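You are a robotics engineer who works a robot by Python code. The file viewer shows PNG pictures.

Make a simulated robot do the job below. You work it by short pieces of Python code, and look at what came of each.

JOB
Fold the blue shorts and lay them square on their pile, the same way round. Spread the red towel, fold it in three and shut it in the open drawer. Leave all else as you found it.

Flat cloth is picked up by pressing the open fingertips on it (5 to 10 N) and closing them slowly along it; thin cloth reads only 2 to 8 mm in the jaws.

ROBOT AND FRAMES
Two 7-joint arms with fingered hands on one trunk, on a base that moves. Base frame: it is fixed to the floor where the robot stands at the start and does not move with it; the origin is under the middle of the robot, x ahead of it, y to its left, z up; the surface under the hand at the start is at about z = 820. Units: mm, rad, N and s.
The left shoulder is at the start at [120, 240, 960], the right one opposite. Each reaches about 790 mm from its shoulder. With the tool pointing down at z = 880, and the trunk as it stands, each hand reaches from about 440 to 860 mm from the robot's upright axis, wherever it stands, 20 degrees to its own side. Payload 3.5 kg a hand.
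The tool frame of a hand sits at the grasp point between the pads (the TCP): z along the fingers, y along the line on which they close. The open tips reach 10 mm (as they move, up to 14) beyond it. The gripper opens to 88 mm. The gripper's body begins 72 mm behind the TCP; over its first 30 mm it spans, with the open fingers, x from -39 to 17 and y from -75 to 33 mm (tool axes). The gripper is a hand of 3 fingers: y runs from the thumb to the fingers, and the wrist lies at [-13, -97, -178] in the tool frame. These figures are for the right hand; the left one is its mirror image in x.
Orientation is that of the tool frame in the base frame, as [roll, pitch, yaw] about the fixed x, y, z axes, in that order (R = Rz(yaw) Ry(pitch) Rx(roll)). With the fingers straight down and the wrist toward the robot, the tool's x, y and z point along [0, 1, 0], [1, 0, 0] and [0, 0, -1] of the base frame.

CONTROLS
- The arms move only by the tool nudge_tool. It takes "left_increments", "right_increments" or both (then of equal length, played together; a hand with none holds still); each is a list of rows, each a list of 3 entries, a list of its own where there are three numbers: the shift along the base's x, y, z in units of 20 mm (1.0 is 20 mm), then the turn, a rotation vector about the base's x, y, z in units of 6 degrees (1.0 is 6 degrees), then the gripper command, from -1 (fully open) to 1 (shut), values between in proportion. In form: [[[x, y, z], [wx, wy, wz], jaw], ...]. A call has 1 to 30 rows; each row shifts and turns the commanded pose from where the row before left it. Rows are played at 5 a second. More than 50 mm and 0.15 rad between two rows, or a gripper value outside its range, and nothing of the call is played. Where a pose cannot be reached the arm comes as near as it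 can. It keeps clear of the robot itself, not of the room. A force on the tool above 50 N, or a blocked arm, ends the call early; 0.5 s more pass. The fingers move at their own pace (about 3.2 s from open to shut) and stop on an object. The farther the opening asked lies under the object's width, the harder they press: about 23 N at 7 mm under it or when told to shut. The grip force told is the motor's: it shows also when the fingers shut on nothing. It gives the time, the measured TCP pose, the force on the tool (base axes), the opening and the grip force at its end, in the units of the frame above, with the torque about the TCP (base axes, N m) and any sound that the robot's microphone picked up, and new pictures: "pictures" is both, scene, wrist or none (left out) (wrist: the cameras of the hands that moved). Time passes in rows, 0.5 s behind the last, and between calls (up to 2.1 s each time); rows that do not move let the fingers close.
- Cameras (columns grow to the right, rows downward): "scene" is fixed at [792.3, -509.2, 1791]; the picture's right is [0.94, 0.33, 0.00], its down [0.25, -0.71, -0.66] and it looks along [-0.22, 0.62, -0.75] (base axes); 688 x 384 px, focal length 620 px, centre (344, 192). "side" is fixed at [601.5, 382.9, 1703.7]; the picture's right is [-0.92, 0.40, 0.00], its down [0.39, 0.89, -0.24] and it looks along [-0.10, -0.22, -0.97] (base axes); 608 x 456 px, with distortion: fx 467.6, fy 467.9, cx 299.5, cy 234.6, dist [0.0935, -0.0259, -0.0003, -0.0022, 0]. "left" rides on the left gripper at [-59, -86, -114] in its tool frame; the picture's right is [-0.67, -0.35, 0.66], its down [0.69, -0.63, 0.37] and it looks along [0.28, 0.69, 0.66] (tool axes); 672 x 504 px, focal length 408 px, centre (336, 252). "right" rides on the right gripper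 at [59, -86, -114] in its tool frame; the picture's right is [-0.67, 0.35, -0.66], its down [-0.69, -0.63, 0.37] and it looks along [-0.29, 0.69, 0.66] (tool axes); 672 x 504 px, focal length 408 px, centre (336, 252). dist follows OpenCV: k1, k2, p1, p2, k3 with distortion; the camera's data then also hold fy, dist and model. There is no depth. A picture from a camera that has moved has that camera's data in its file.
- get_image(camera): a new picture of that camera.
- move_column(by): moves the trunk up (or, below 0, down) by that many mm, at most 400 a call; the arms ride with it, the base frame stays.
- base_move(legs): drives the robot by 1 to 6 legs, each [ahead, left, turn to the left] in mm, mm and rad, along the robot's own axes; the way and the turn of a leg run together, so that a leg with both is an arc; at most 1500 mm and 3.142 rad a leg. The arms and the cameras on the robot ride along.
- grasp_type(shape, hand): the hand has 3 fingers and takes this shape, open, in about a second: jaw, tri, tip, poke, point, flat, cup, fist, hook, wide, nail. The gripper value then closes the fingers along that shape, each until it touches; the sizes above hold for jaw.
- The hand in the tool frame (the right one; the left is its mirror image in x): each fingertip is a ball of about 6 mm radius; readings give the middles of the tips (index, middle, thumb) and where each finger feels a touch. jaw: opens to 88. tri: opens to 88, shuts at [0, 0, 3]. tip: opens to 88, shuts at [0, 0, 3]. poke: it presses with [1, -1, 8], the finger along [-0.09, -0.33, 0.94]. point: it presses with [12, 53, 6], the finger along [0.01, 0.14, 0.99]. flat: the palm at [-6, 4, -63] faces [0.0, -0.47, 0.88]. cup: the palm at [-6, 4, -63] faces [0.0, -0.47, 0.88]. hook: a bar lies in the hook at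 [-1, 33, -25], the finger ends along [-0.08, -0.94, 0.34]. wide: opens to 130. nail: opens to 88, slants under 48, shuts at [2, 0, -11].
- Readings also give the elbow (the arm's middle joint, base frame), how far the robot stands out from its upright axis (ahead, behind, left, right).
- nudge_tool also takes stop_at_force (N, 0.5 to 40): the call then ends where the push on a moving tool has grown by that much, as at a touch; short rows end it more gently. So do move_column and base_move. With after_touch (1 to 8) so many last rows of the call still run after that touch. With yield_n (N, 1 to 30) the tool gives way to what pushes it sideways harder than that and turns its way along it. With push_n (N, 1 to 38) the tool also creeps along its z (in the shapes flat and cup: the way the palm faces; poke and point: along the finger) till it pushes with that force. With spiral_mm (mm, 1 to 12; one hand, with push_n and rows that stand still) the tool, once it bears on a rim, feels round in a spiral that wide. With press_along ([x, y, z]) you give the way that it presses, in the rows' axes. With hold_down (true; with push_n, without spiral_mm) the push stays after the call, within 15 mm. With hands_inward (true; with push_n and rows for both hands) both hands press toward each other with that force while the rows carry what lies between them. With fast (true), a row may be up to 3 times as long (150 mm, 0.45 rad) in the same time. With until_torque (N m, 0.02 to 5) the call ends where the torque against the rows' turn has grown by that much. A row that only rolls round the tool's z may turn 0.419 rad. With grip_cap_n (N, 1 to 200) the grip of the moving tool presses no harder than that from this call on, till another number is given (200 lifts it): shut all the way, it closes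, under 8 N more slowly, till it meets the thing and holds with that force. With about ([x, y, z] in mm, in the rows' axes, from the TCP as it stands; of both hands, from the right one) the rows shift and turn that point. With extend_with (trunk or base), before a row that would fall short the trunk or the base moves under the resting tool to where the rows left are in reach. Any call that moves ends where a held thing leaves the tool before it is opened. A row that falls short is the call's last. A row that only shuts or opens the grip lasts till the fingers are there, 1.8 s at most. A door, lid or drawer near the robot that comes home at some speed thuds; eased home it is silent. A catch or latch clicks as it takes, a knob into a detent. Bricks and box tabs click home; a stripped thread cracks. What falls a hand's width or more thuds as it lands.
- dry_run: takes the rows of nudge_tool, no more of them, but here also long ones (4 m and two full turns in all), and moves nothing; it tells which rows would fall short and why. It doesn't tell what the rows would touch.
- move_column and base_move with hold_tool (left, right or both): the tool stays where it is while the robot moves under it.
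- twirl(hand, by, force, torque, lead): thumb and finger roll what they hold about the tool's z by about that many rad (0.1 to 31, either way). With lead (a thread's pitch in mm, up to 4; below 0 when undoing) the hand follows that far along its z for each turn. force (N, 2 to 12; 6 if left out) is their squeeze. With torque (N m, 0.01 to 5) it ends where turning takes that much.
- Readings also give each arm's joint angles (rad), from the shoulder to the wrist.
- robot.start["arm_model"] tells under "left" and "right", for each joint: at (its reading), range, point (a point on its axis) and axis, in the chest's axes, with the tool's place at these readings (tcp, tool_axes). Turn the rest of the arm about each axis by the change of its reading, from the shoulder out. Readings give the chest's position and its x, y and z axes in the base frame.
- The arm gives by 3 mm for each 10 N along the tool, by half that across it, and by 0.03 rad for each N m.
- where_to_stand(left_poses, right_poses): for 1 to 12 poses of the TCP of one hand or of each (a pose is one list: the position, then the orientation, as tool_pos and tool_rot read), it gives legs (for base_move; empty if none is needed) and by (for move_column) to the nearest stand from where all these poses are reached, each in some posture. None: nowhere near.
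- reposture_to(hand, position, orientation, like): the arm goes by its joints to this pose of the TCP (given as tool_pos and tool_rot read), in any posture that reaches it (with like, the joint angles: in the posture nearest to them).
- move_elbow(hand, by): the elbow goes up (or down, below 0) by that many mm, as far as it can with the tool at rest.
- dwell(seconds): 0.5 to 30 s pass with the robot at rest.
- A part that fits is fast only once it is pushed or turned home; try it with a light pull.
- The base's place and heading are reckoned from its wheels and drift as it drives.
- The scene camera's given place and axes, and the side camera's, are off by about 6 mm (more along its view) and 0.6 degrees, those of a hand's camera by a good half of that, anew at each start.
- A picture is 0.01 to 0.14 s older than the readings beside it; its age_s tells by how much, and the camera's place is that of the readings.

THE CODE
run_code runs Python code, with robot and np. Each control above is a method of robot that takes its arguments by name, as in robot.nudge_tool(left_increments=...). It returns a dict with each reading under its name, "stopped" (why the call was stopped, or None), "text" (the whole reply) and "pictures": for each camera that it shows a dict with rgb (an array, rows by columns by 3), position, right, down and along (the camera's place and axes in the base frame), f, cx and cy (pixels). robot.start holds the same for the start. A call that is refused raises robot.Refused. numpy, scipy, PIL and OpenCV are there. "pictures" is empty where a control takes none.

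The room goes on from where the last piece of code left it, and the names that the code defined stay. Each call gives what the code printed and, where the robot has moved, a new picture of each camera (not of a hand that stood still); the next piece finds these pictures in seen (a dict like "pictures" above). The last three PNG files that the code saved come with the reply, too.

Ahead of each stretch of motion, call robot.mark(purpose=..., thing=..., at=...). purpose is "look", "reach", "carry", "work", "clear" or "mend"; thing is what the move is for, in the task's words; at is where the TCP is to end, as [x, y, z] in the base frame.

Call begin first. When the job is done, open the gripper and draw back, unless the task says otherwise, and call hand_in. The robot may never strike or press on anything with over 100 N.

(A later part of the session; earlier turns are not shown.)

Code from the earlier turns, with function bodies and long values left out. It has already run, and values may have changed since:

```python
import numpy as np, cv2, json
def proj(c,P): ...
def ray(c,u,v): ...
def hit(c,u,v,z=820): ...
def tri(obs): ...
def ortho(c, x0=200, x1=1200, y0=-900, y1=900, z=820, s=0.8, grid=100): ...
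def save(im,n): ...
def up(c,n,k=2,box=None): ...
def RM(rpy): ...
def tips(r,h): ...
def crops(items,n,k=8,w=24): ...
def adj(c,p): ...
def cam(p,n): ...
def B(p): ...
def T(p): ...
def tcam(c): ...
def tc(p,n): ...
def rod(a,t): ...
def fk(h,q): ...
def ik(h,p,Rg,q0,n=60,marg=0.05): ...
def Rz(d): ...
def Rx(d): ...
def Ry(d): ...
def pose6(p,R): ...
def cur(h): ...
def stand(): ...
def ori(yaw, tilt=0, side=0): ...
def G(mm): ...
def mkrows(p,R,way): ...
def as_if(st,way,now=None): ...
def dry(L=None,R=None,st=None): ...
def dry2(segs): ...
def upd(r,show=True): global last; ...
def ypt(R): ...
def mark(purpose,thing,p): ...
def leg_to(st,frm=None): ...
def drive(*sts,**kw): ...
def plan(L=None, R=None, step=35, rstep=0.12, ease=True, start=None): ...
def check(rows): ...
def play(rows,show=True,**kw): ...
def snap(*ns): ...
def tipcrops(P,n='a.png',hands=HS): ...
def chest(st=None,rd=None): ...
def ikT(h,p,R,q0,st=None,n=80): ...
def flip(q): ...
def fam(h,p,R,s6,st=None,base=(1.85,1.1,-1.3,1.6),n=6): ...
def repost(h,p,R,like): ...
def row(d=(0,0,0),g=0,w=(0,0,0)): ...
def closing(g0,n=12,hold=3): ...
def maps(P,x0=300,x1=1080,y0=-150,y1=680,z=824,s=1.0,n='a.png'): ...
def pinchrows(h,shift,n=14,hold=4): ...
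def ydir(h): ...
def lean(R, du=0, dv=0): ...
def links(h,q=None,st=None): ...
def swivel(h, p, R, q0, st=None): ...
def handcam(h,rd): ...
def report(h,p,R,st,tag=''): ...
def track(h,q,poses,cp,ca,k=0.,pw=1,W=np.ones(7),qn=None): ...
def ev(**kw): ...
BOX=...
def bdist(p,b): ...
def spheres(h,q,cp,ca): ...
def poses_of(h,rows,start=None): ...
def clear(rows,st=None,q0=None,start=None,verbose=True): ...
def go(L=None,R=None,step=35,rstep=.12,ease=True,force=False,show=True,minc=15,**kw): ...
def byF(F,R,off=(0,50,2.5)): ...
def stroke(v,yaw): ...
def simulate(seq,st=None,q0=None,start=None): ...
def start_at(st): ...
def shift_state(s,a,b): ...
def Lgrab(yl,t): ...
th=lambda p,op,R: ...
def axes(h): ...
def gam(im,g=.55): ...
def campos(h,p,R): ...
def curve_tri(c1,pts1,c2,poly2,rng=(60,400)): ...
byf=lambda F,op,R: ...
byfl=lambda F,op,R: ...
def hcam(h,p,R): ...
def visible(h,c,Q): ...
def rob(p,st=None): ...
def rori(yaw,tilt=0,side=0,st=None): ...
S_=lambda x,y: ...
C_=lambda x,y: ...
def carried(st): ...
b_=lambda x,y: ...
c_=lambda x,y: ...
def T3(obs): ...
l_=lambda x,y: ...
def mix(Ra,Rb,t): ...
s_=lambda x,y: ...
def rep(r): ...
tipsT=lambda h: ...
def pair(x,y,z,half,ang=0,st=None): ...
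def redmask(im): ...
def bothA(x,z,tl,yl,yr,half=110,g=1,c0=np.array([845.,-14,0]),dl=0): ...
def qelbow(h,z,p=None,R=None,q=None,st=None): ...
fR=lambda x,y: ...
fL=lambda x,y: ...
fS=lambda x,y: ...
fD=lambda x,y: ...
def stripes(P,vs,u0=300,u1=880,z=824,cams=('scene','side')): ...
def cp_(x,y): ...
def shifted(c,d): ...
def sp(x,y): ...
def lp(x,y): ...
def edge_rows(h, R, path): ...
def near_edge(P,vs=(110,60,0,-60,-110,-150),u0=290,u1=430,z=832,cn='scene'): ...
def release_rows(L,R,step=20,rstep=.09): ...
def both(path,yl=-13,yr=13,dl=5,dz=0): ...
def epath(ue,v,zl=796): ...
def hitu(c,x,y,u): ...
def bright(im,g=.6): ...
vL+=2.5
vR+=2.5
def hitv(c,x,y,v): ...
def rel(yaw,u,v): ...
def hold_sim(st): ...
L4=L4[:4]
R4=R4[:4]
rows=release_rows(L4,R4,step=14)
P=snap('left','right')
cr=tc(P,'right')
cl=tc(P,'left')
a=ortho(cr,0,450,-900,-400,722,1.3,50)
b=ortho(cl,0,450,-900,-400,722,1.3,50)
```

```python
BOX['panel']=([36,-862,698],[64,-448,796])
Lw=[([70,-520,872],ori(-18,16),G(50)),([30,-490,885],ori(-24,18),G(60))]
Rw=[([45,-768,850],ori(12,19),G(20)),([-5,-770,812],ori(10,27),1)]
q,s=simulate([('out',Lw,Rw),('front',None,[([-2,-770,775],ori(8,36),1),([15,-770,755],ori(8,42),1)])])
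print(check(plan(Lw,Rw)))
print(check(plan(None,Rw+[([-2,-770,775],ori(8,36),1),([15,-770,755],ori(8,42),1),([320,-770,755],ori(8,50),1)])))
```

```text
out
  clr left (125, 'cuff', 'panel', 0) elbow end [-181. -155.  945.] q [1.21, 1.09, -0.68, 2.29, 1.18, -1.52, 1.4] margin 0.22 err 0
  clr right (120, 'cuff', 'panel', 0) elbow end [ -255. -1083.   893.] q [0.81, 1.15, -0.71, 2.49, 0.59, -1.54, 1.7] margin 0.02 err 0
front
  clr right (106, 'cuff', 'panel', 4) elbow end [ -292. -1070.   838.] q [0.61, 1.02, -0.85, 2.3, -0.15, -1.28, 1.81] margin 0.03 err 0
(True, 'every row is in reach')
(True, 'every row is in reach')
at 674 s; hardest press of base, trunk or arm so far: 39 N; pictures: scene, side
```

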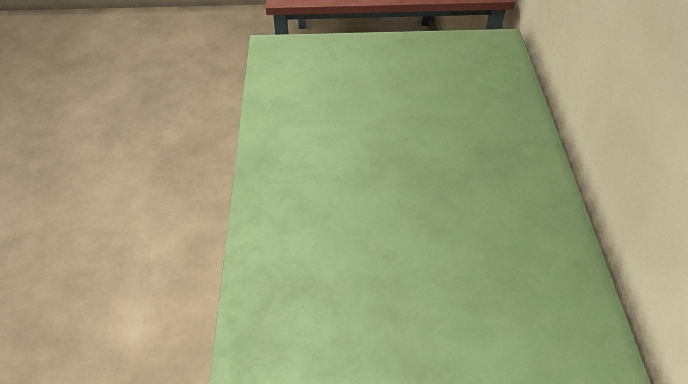

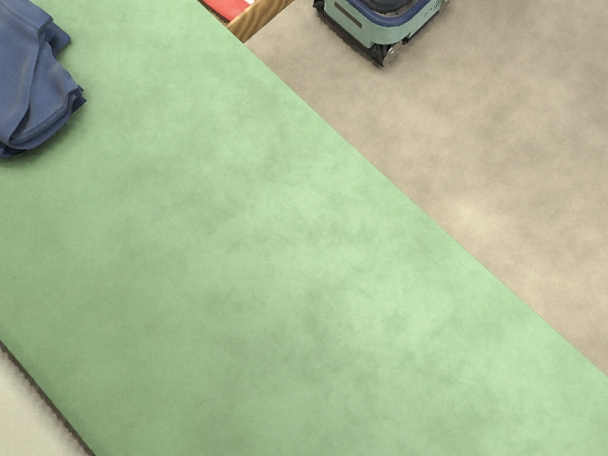

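```python
Rw=[([48,-768,848],ori(12,19),G(20)),([2,-770,814],ori(10,25),1)]
mark('reach','drawer',[15,-770,755])
go(Lw,Rw,step=18)
```

```text
t 676.1 stopped: None stand [-5.168e+02 -5.985e+02 -2.000e-01] chest [-199.0, -721.9, 1016.2]
   left [  29.7 -490.   885.2] z [ 0.28 -0.13 -0.95] y [ 0.87 -0.39  0.31] F [ 0.4 -2.2 -1.9] gap 58.7 grip 0.0 q [1.22, 1.11, -0.69, 2.3, 1.18, -1.51, 1.41]
   right [   1.4 -770.3  814.2] z [ 0.41  0.08 -0.91] y [0.89 0.16 0.42] F [ 0.9 -0.5 -0.7] gap 0.0 grip 13.3 q [0.84, 1.15, -0.68, 2.47, 0.68, -1.55, 1.67]
at 676 s; hardest press of base, trunk or arm so far: 39 N; pictures: scene, right, left, side
```

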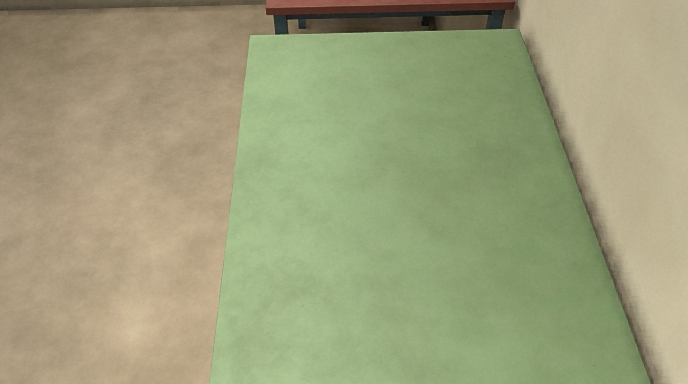

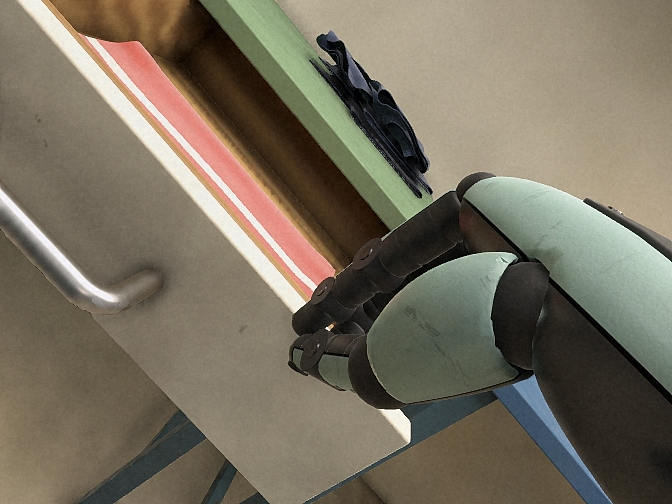

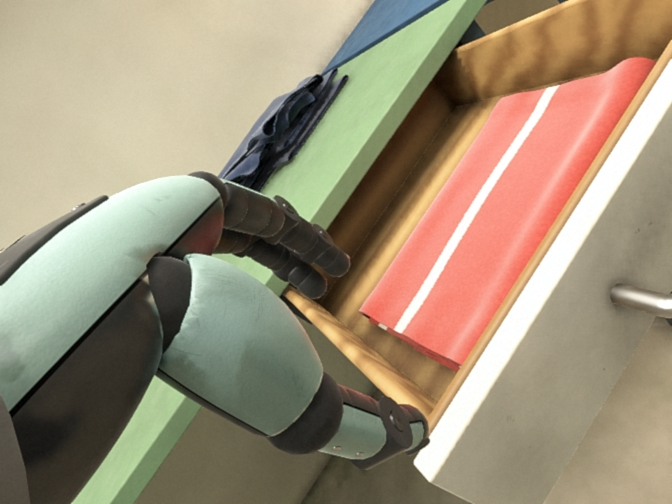

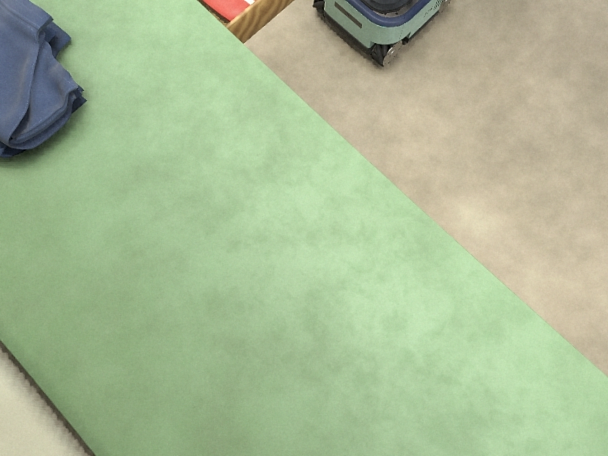

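```python
P=snap('left','right'); cr=tc(P,'right'); cl=tc(P,'left')
print('handle foot R',hitu(cr,152,280,35).round(),'L',hitu(cl,618,294,38).round())
print('bar R',[hitu(cr,x,y,u).round() for x,y in [(95,298),(3,208)] for u in (-5,5)])
print('panel corners R',[hitu(cr,x,y,35).round() for x,y in [(409,443),(300,503),(180,409),(100,325),(240,265),(20,10)]])
print('panel corners L',[hitu(cl,x,y,38).round() for x,y in [(433,482),(548,502),(668,318)]])
print('slab edge R',[hit(cr,x,y,792).round() for x,y in [(200,2),(390,230)]],[hit(cr,x,y,820).round() for x,y in [(228,2),(405,215)]])
```

```text
handle foot R [  35. -710.  746.] L [  38. -585.  748.]
bar R [array([  -5., -706.,  753.]), array([   5., -704.,  743.]), array([  -5., -660.,  752.]), array([   5., -654.,  742.])]
panel corners R [array([  35., -852.,  789.]), array([  35., -851.,  715.]), array([  35., -769.,  702.]), array([  35., -708.,  703.]), array([  35., -733.,  787.]), array([  35., -594.,  792.])]
panel corners L [array([  38., -450.,  795.]), array([  38., -468.,  708.]), array([  38., -599.,  696.])]
slab edge R [array([ 367., -474.,  792.]), array([ 353., -816.,  792.])] [array([ 340., -510.,  820.]), array([ 333., -810.,  820.])]
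at 676 s; hardest press of base, trunk or arm so far: 39 N; pictures: none, as the robot has not moved
```

```python
Ra=[([0,-769,778],ori(9,34),1),([14,-767,753],ori(8,41),1),([30,-767,750],ori(8,42),1)]
Rb=[([262,-767,750],ori(8,49),1)]
ra=plan(None,Ra,step=11,rstep=.07)
s1={'right':(np.array(Ra[-1][0],float),Ra[-1][1])}
rb=plan(None,Rb,step=16,start=s1)
rows={'right':ra['right']+rb['right']}
print(len(ra['right']),len(rb['right']),check(rows))
bx=BOX.pop('panel'); clear(rows); BOX['panel']=bx
```

```text
10 17 (True, 'every row is in reach')
  clr right (-31, 'wrist', 'dsideR', 26) elbow end [-169. -962.  843.] q [1.08, 0.68, -0.84, 1.27, -0.48, -0.61, 1.85] margin 0.05 err 0
at 676 s; hardest press of base, trunk or arm so far: 39 N; pictures: scene, side
```

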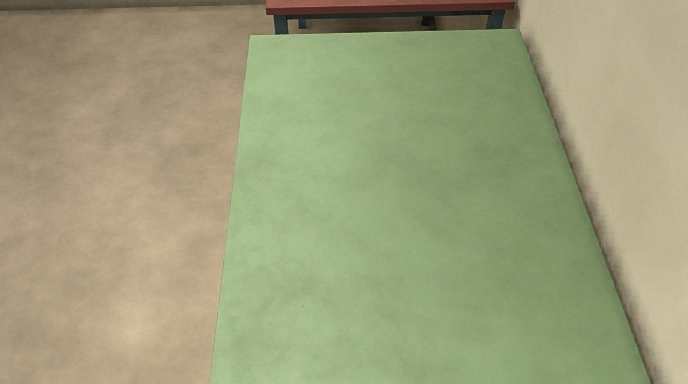

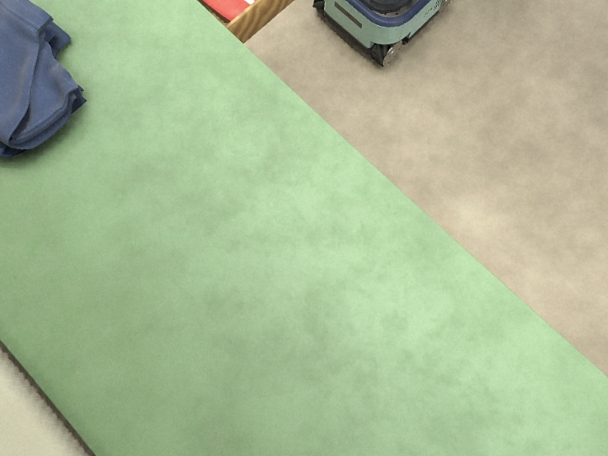

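```python
mark('work','drawer',[262,-767,750])
r=play(rows)
print([l for l in r['text'].split('\n') if 'sound' in l.lower() or 'touch' in l.lower()])
```

```text
t 682.1 stopped: None stand [-5.168e+02 -5.985e+02 -2.000e-01] chest [-199.1, -721.8, 1016.8]
   left [  29.8 -490.1  885.2] z [ 0.28 -0.13 -0.95] y [ 0.87 -0.39  0.31] F [ 0.  -1.9 -1.5] gap 58.7 grip 0.0 q [1.22, 1.1, -0.69, 2.3, 1.17, -1.51, 1.41]
   right [ 262.  -765.8  749.9] z [ 0.75  0.1  -0.65] y [0.64 0.09 0.76] F [-1.7 -2.  -0.1] gap 0.0 grip 3.2 q [1.1, 0.7, -0.88, 1.27, -0.5, -0.64, 1.91]
  > right_touch: [-, [-11.2, 16.2, -0.9], -]
['right_touch: [-, [-11.2, 16.2, -0.9], -]']
at 682 s; hardest press of base, trunk or arm so far: 39 N; pictures: scene, right, side
```

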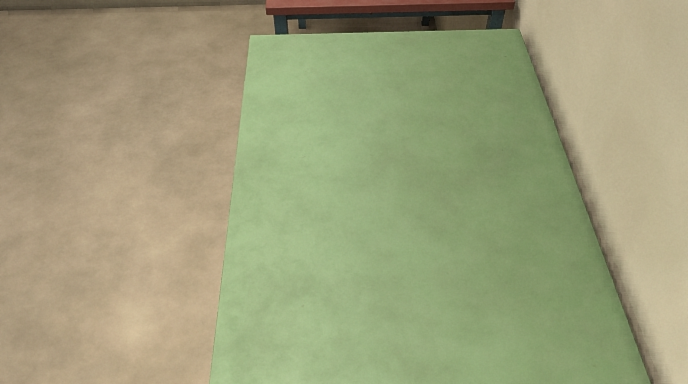

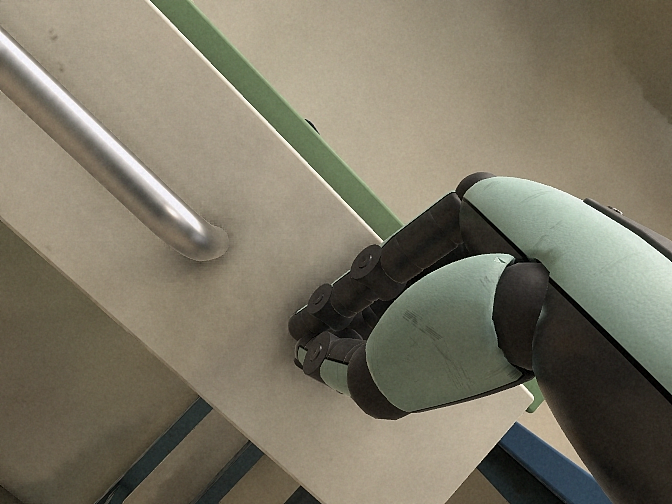

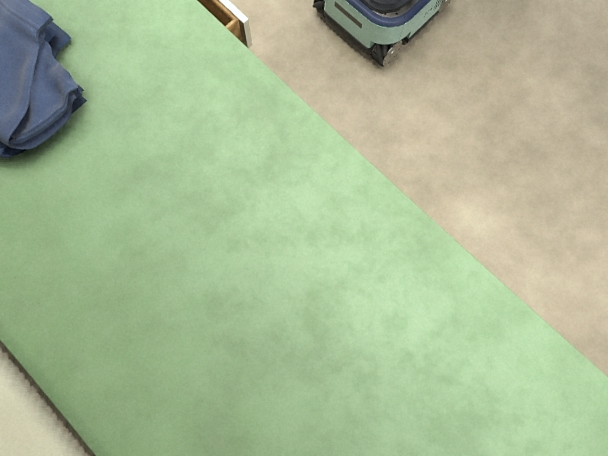

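```python
rows={'right':[row((4.5,0,0),1)]*8+[row((3,0,0),1)]*12}
print(check(rows))
mark('work','drawer',[315,-767,750])
r=play(rows,stop_at_force=10)
print([l for l in r['text'].split('\n') if 'sound' in l.lower() or 'touch' in l.lower() or 'stop' in l.lower()])
P=snap('left'); up(P['left'],'a.png',1.5)
```

```text
(True, 'every row is in reach')
t 686.9 stopped: stopped in row 20 (right hand): the force on the tool changed by as much as was asked; the commanded pose now lies on the row's line, as far along as the tool got stand [-5.168e+02 -5.985e+02 -2.000e-01] chest [-200.4, -721.8, 1016.9]
   left [  29.1 -489.7  885.5] z [ 0.28 -0.13 -0.95] y [ 0.87 -0.39  0.31] F [ 0.1 -0.8 -2. ] gap 58.7 grip 0.1 q [1.22, 1.1, -0.69, 2.3, 1.17, -1.5, 1.41]
   right [ 332.2 -765.1  750.9] z [ 0.75  0.1  -0.65] y [0.64 0.09 0.76] F [-9.  -1.4  1.2] gap 0.0 grip 3.0 q [1.29, 0.48, -0.85, 0.71, -0.99, -0.35, 2.24]
  > right_touch: [-, [-11.1, 12.8, -1.5], -]
  > heard: thud
['right_touch: [-, [-11.1, 12.8, -1.5], -]', 'stops so far: 2', "stopped in row 20 (right hand): the force on the tool changed by as much as was asked; the commanded pose now lies on the row's line, as far along as the tool got"]
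at 687 s; hardest press of base, trunk or arm so far: 39 N; pictures: scene, right, side, a.png
```

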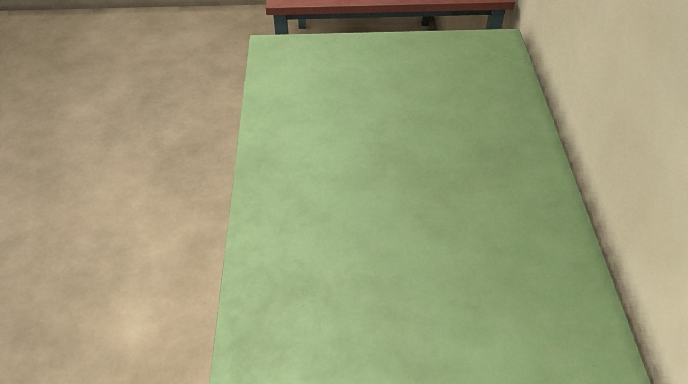

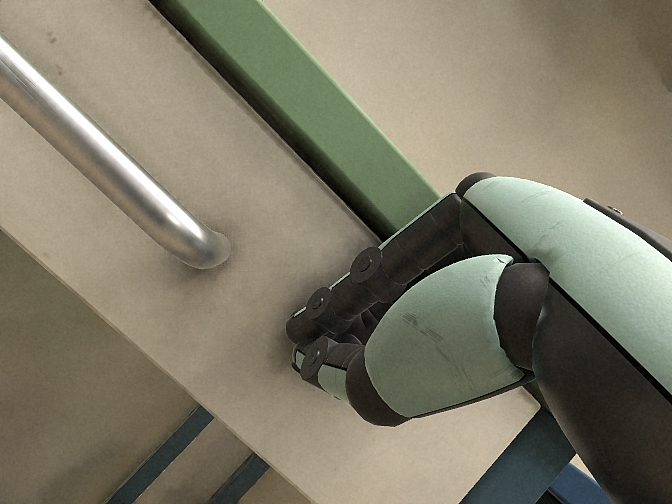

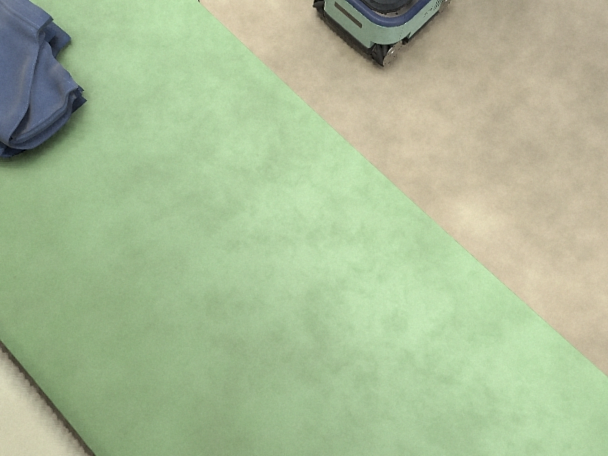

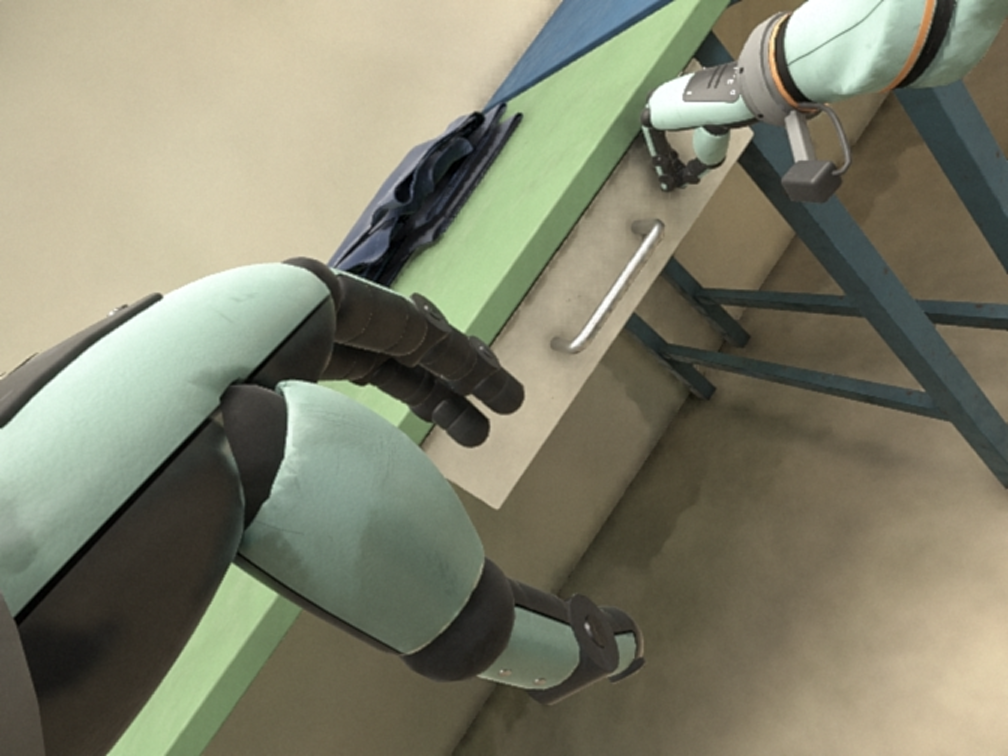

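```python
Rw=[([270,-767,755],ori(8,47),G(5)),([170,-775,810],ori(12,34),G(40)),([60,-790,900],ori(18,18),G(80))]
rows=plan(None,Rw,step=24)
for k in ('panel','dsideL','dsideR'): BOX.pop(k,None)
BOX['shut']=([300,-862,696],[700,-448,792])
print(check(rows)); clear(rows)
mark('clear','drawer',[60,-790,900])
r=play(rows)
```

```text
(True, 'every row is in reach')
  clr right (67, 'cuff', 'shut', 0) elbow end [ -229. -1091.  1039.] q [1.44, 1.46, -0.99, 2.22, 1.17, -1.12, 1.37] margin 0.30 err 0
t 690.6 stopped: None stand [-5.168e+02 -5.985e+02 -2.000e-01] chest [-198.8, -721.7, 1015.9]
   left [  29.9 -490.2  885.1] z [ 0.28 -0.13 -0.95] y [ 0.87 -0.39  0.31] F [ 0.  -0.5 -1.3] gap 58.7 grip 0.2 q [1.22, 1.11, -0.69, 2.3, 1.18, -1.51, 1.41]
   right [  60.6 -791.3  899.6] z [ 0.29  0.1  -0.95] y [0.9  0.3  0.31] F [ 1.8  0.9 -2. ] gap 79.3 grip 0.1 q [1.48, 1.48, -1.04, 2.22, 1.17, -1.09, 1.38]
at 691 s; hardest press of base, trunk or arm so far: 39 N; pictures: scene, right, side
```

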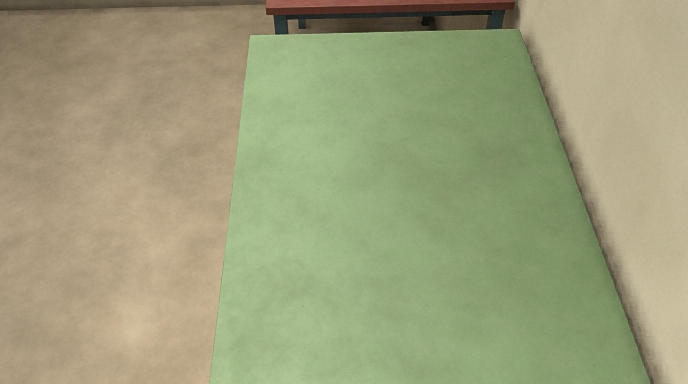

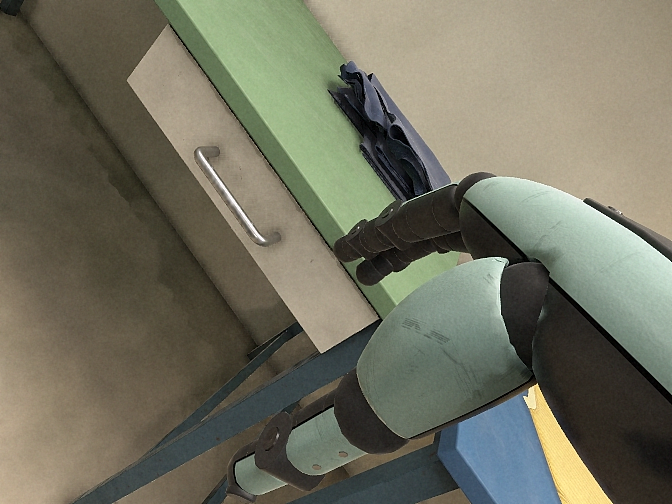

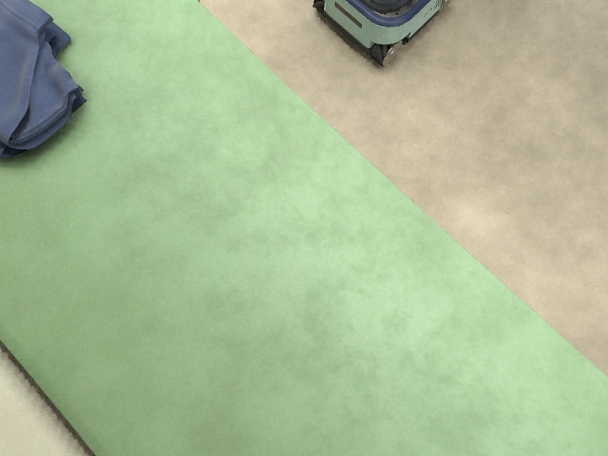

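```python
Pn=snap('side','scene','left','right'); S0=robot.start['pictures']
a=np.hstack([S0['side']['rgb'][0:190,0:150],Pn['side']['rgb'][0:190,0:150]]); up(a,'a.png',4)
b=np.hstack([bright(Pn['left']['rgb'][50:210,200:380],.7),bright(Pn['right']['rgb'][50:210,300:480],.7)]); up(b,'b.png',4)
save(np.vstack([S0['scene']['rgb'],Pn['scene']['rgb']]),'c.png')
cr=tc(Pn,'right'); cl=tc(Pn,'left')
print('panel lower-left corner',T3([(cr,127,80),(cl,332,339)]))
```

```text
panel lower-left corner (array([ 349., -451.,  700.]), array([1.5, 1.5]))
at 691 s; hardest press of base, trunk or arm so far: 39 N; pictures: a.png, b.png, c.png
```

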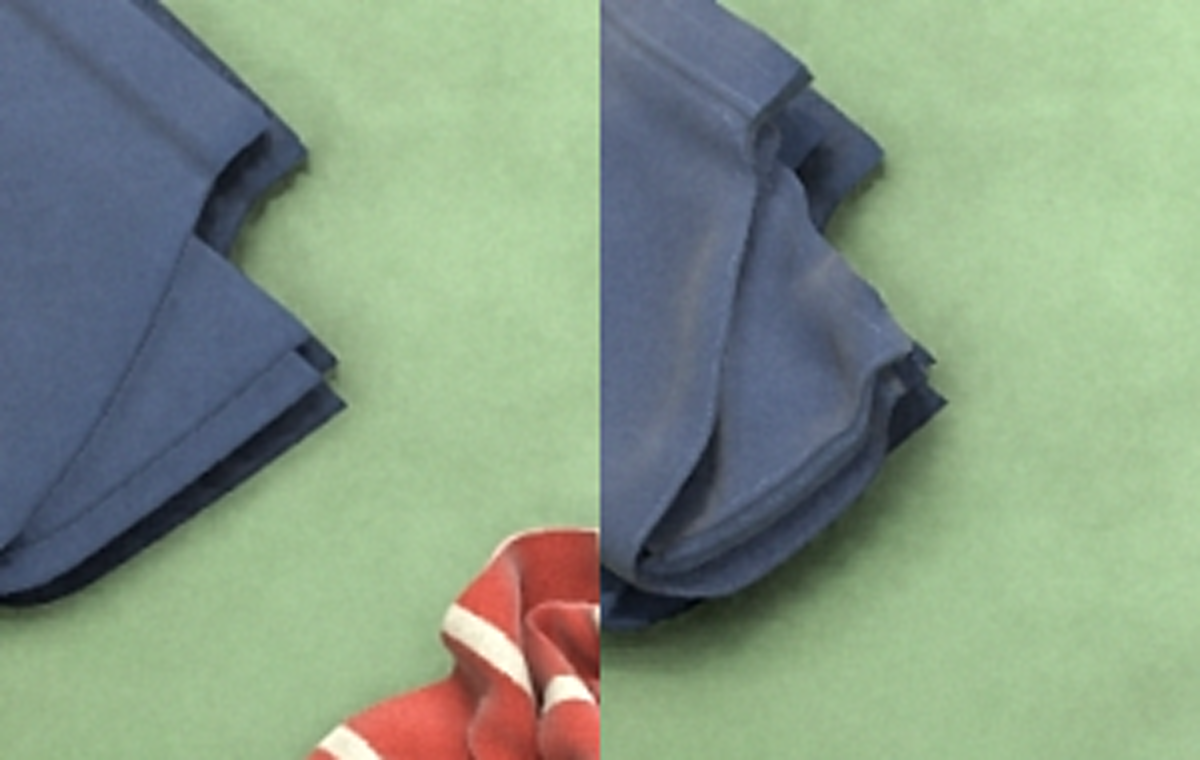

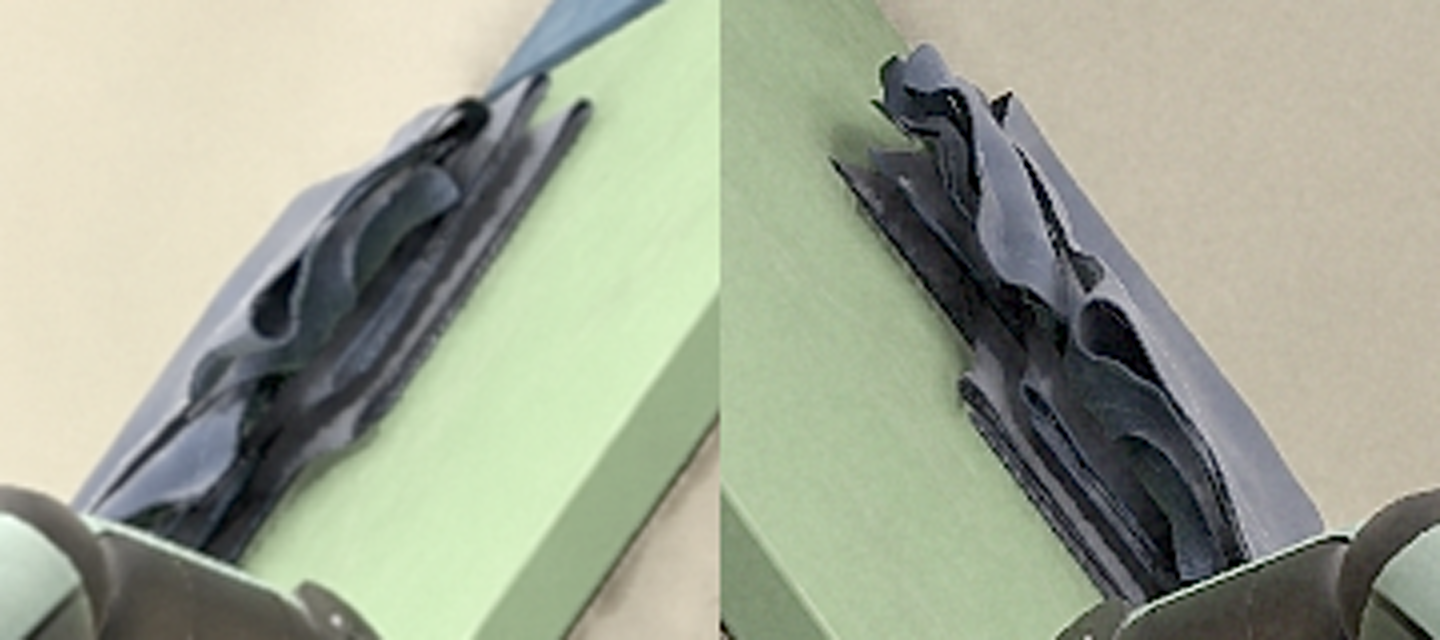

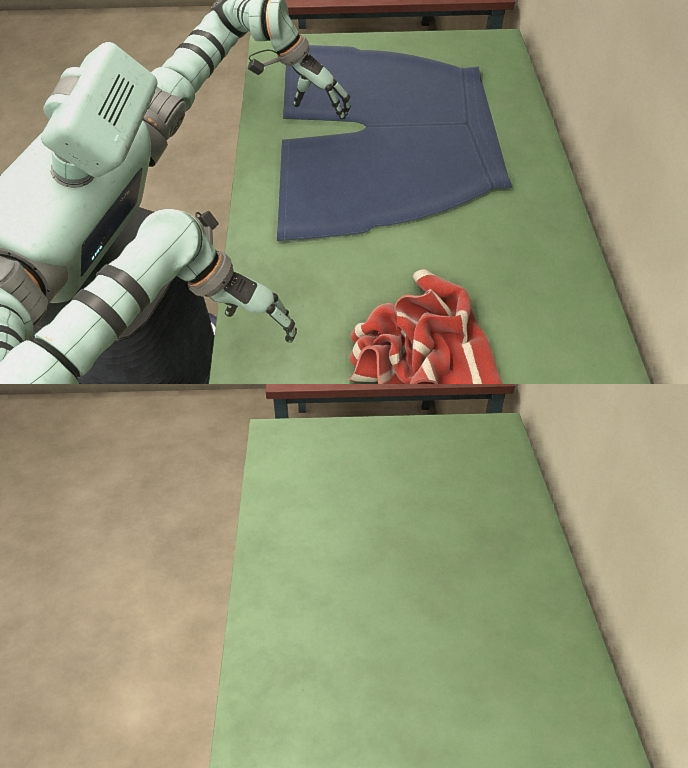

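Request:
hand_in()

```text
Handed in.
```

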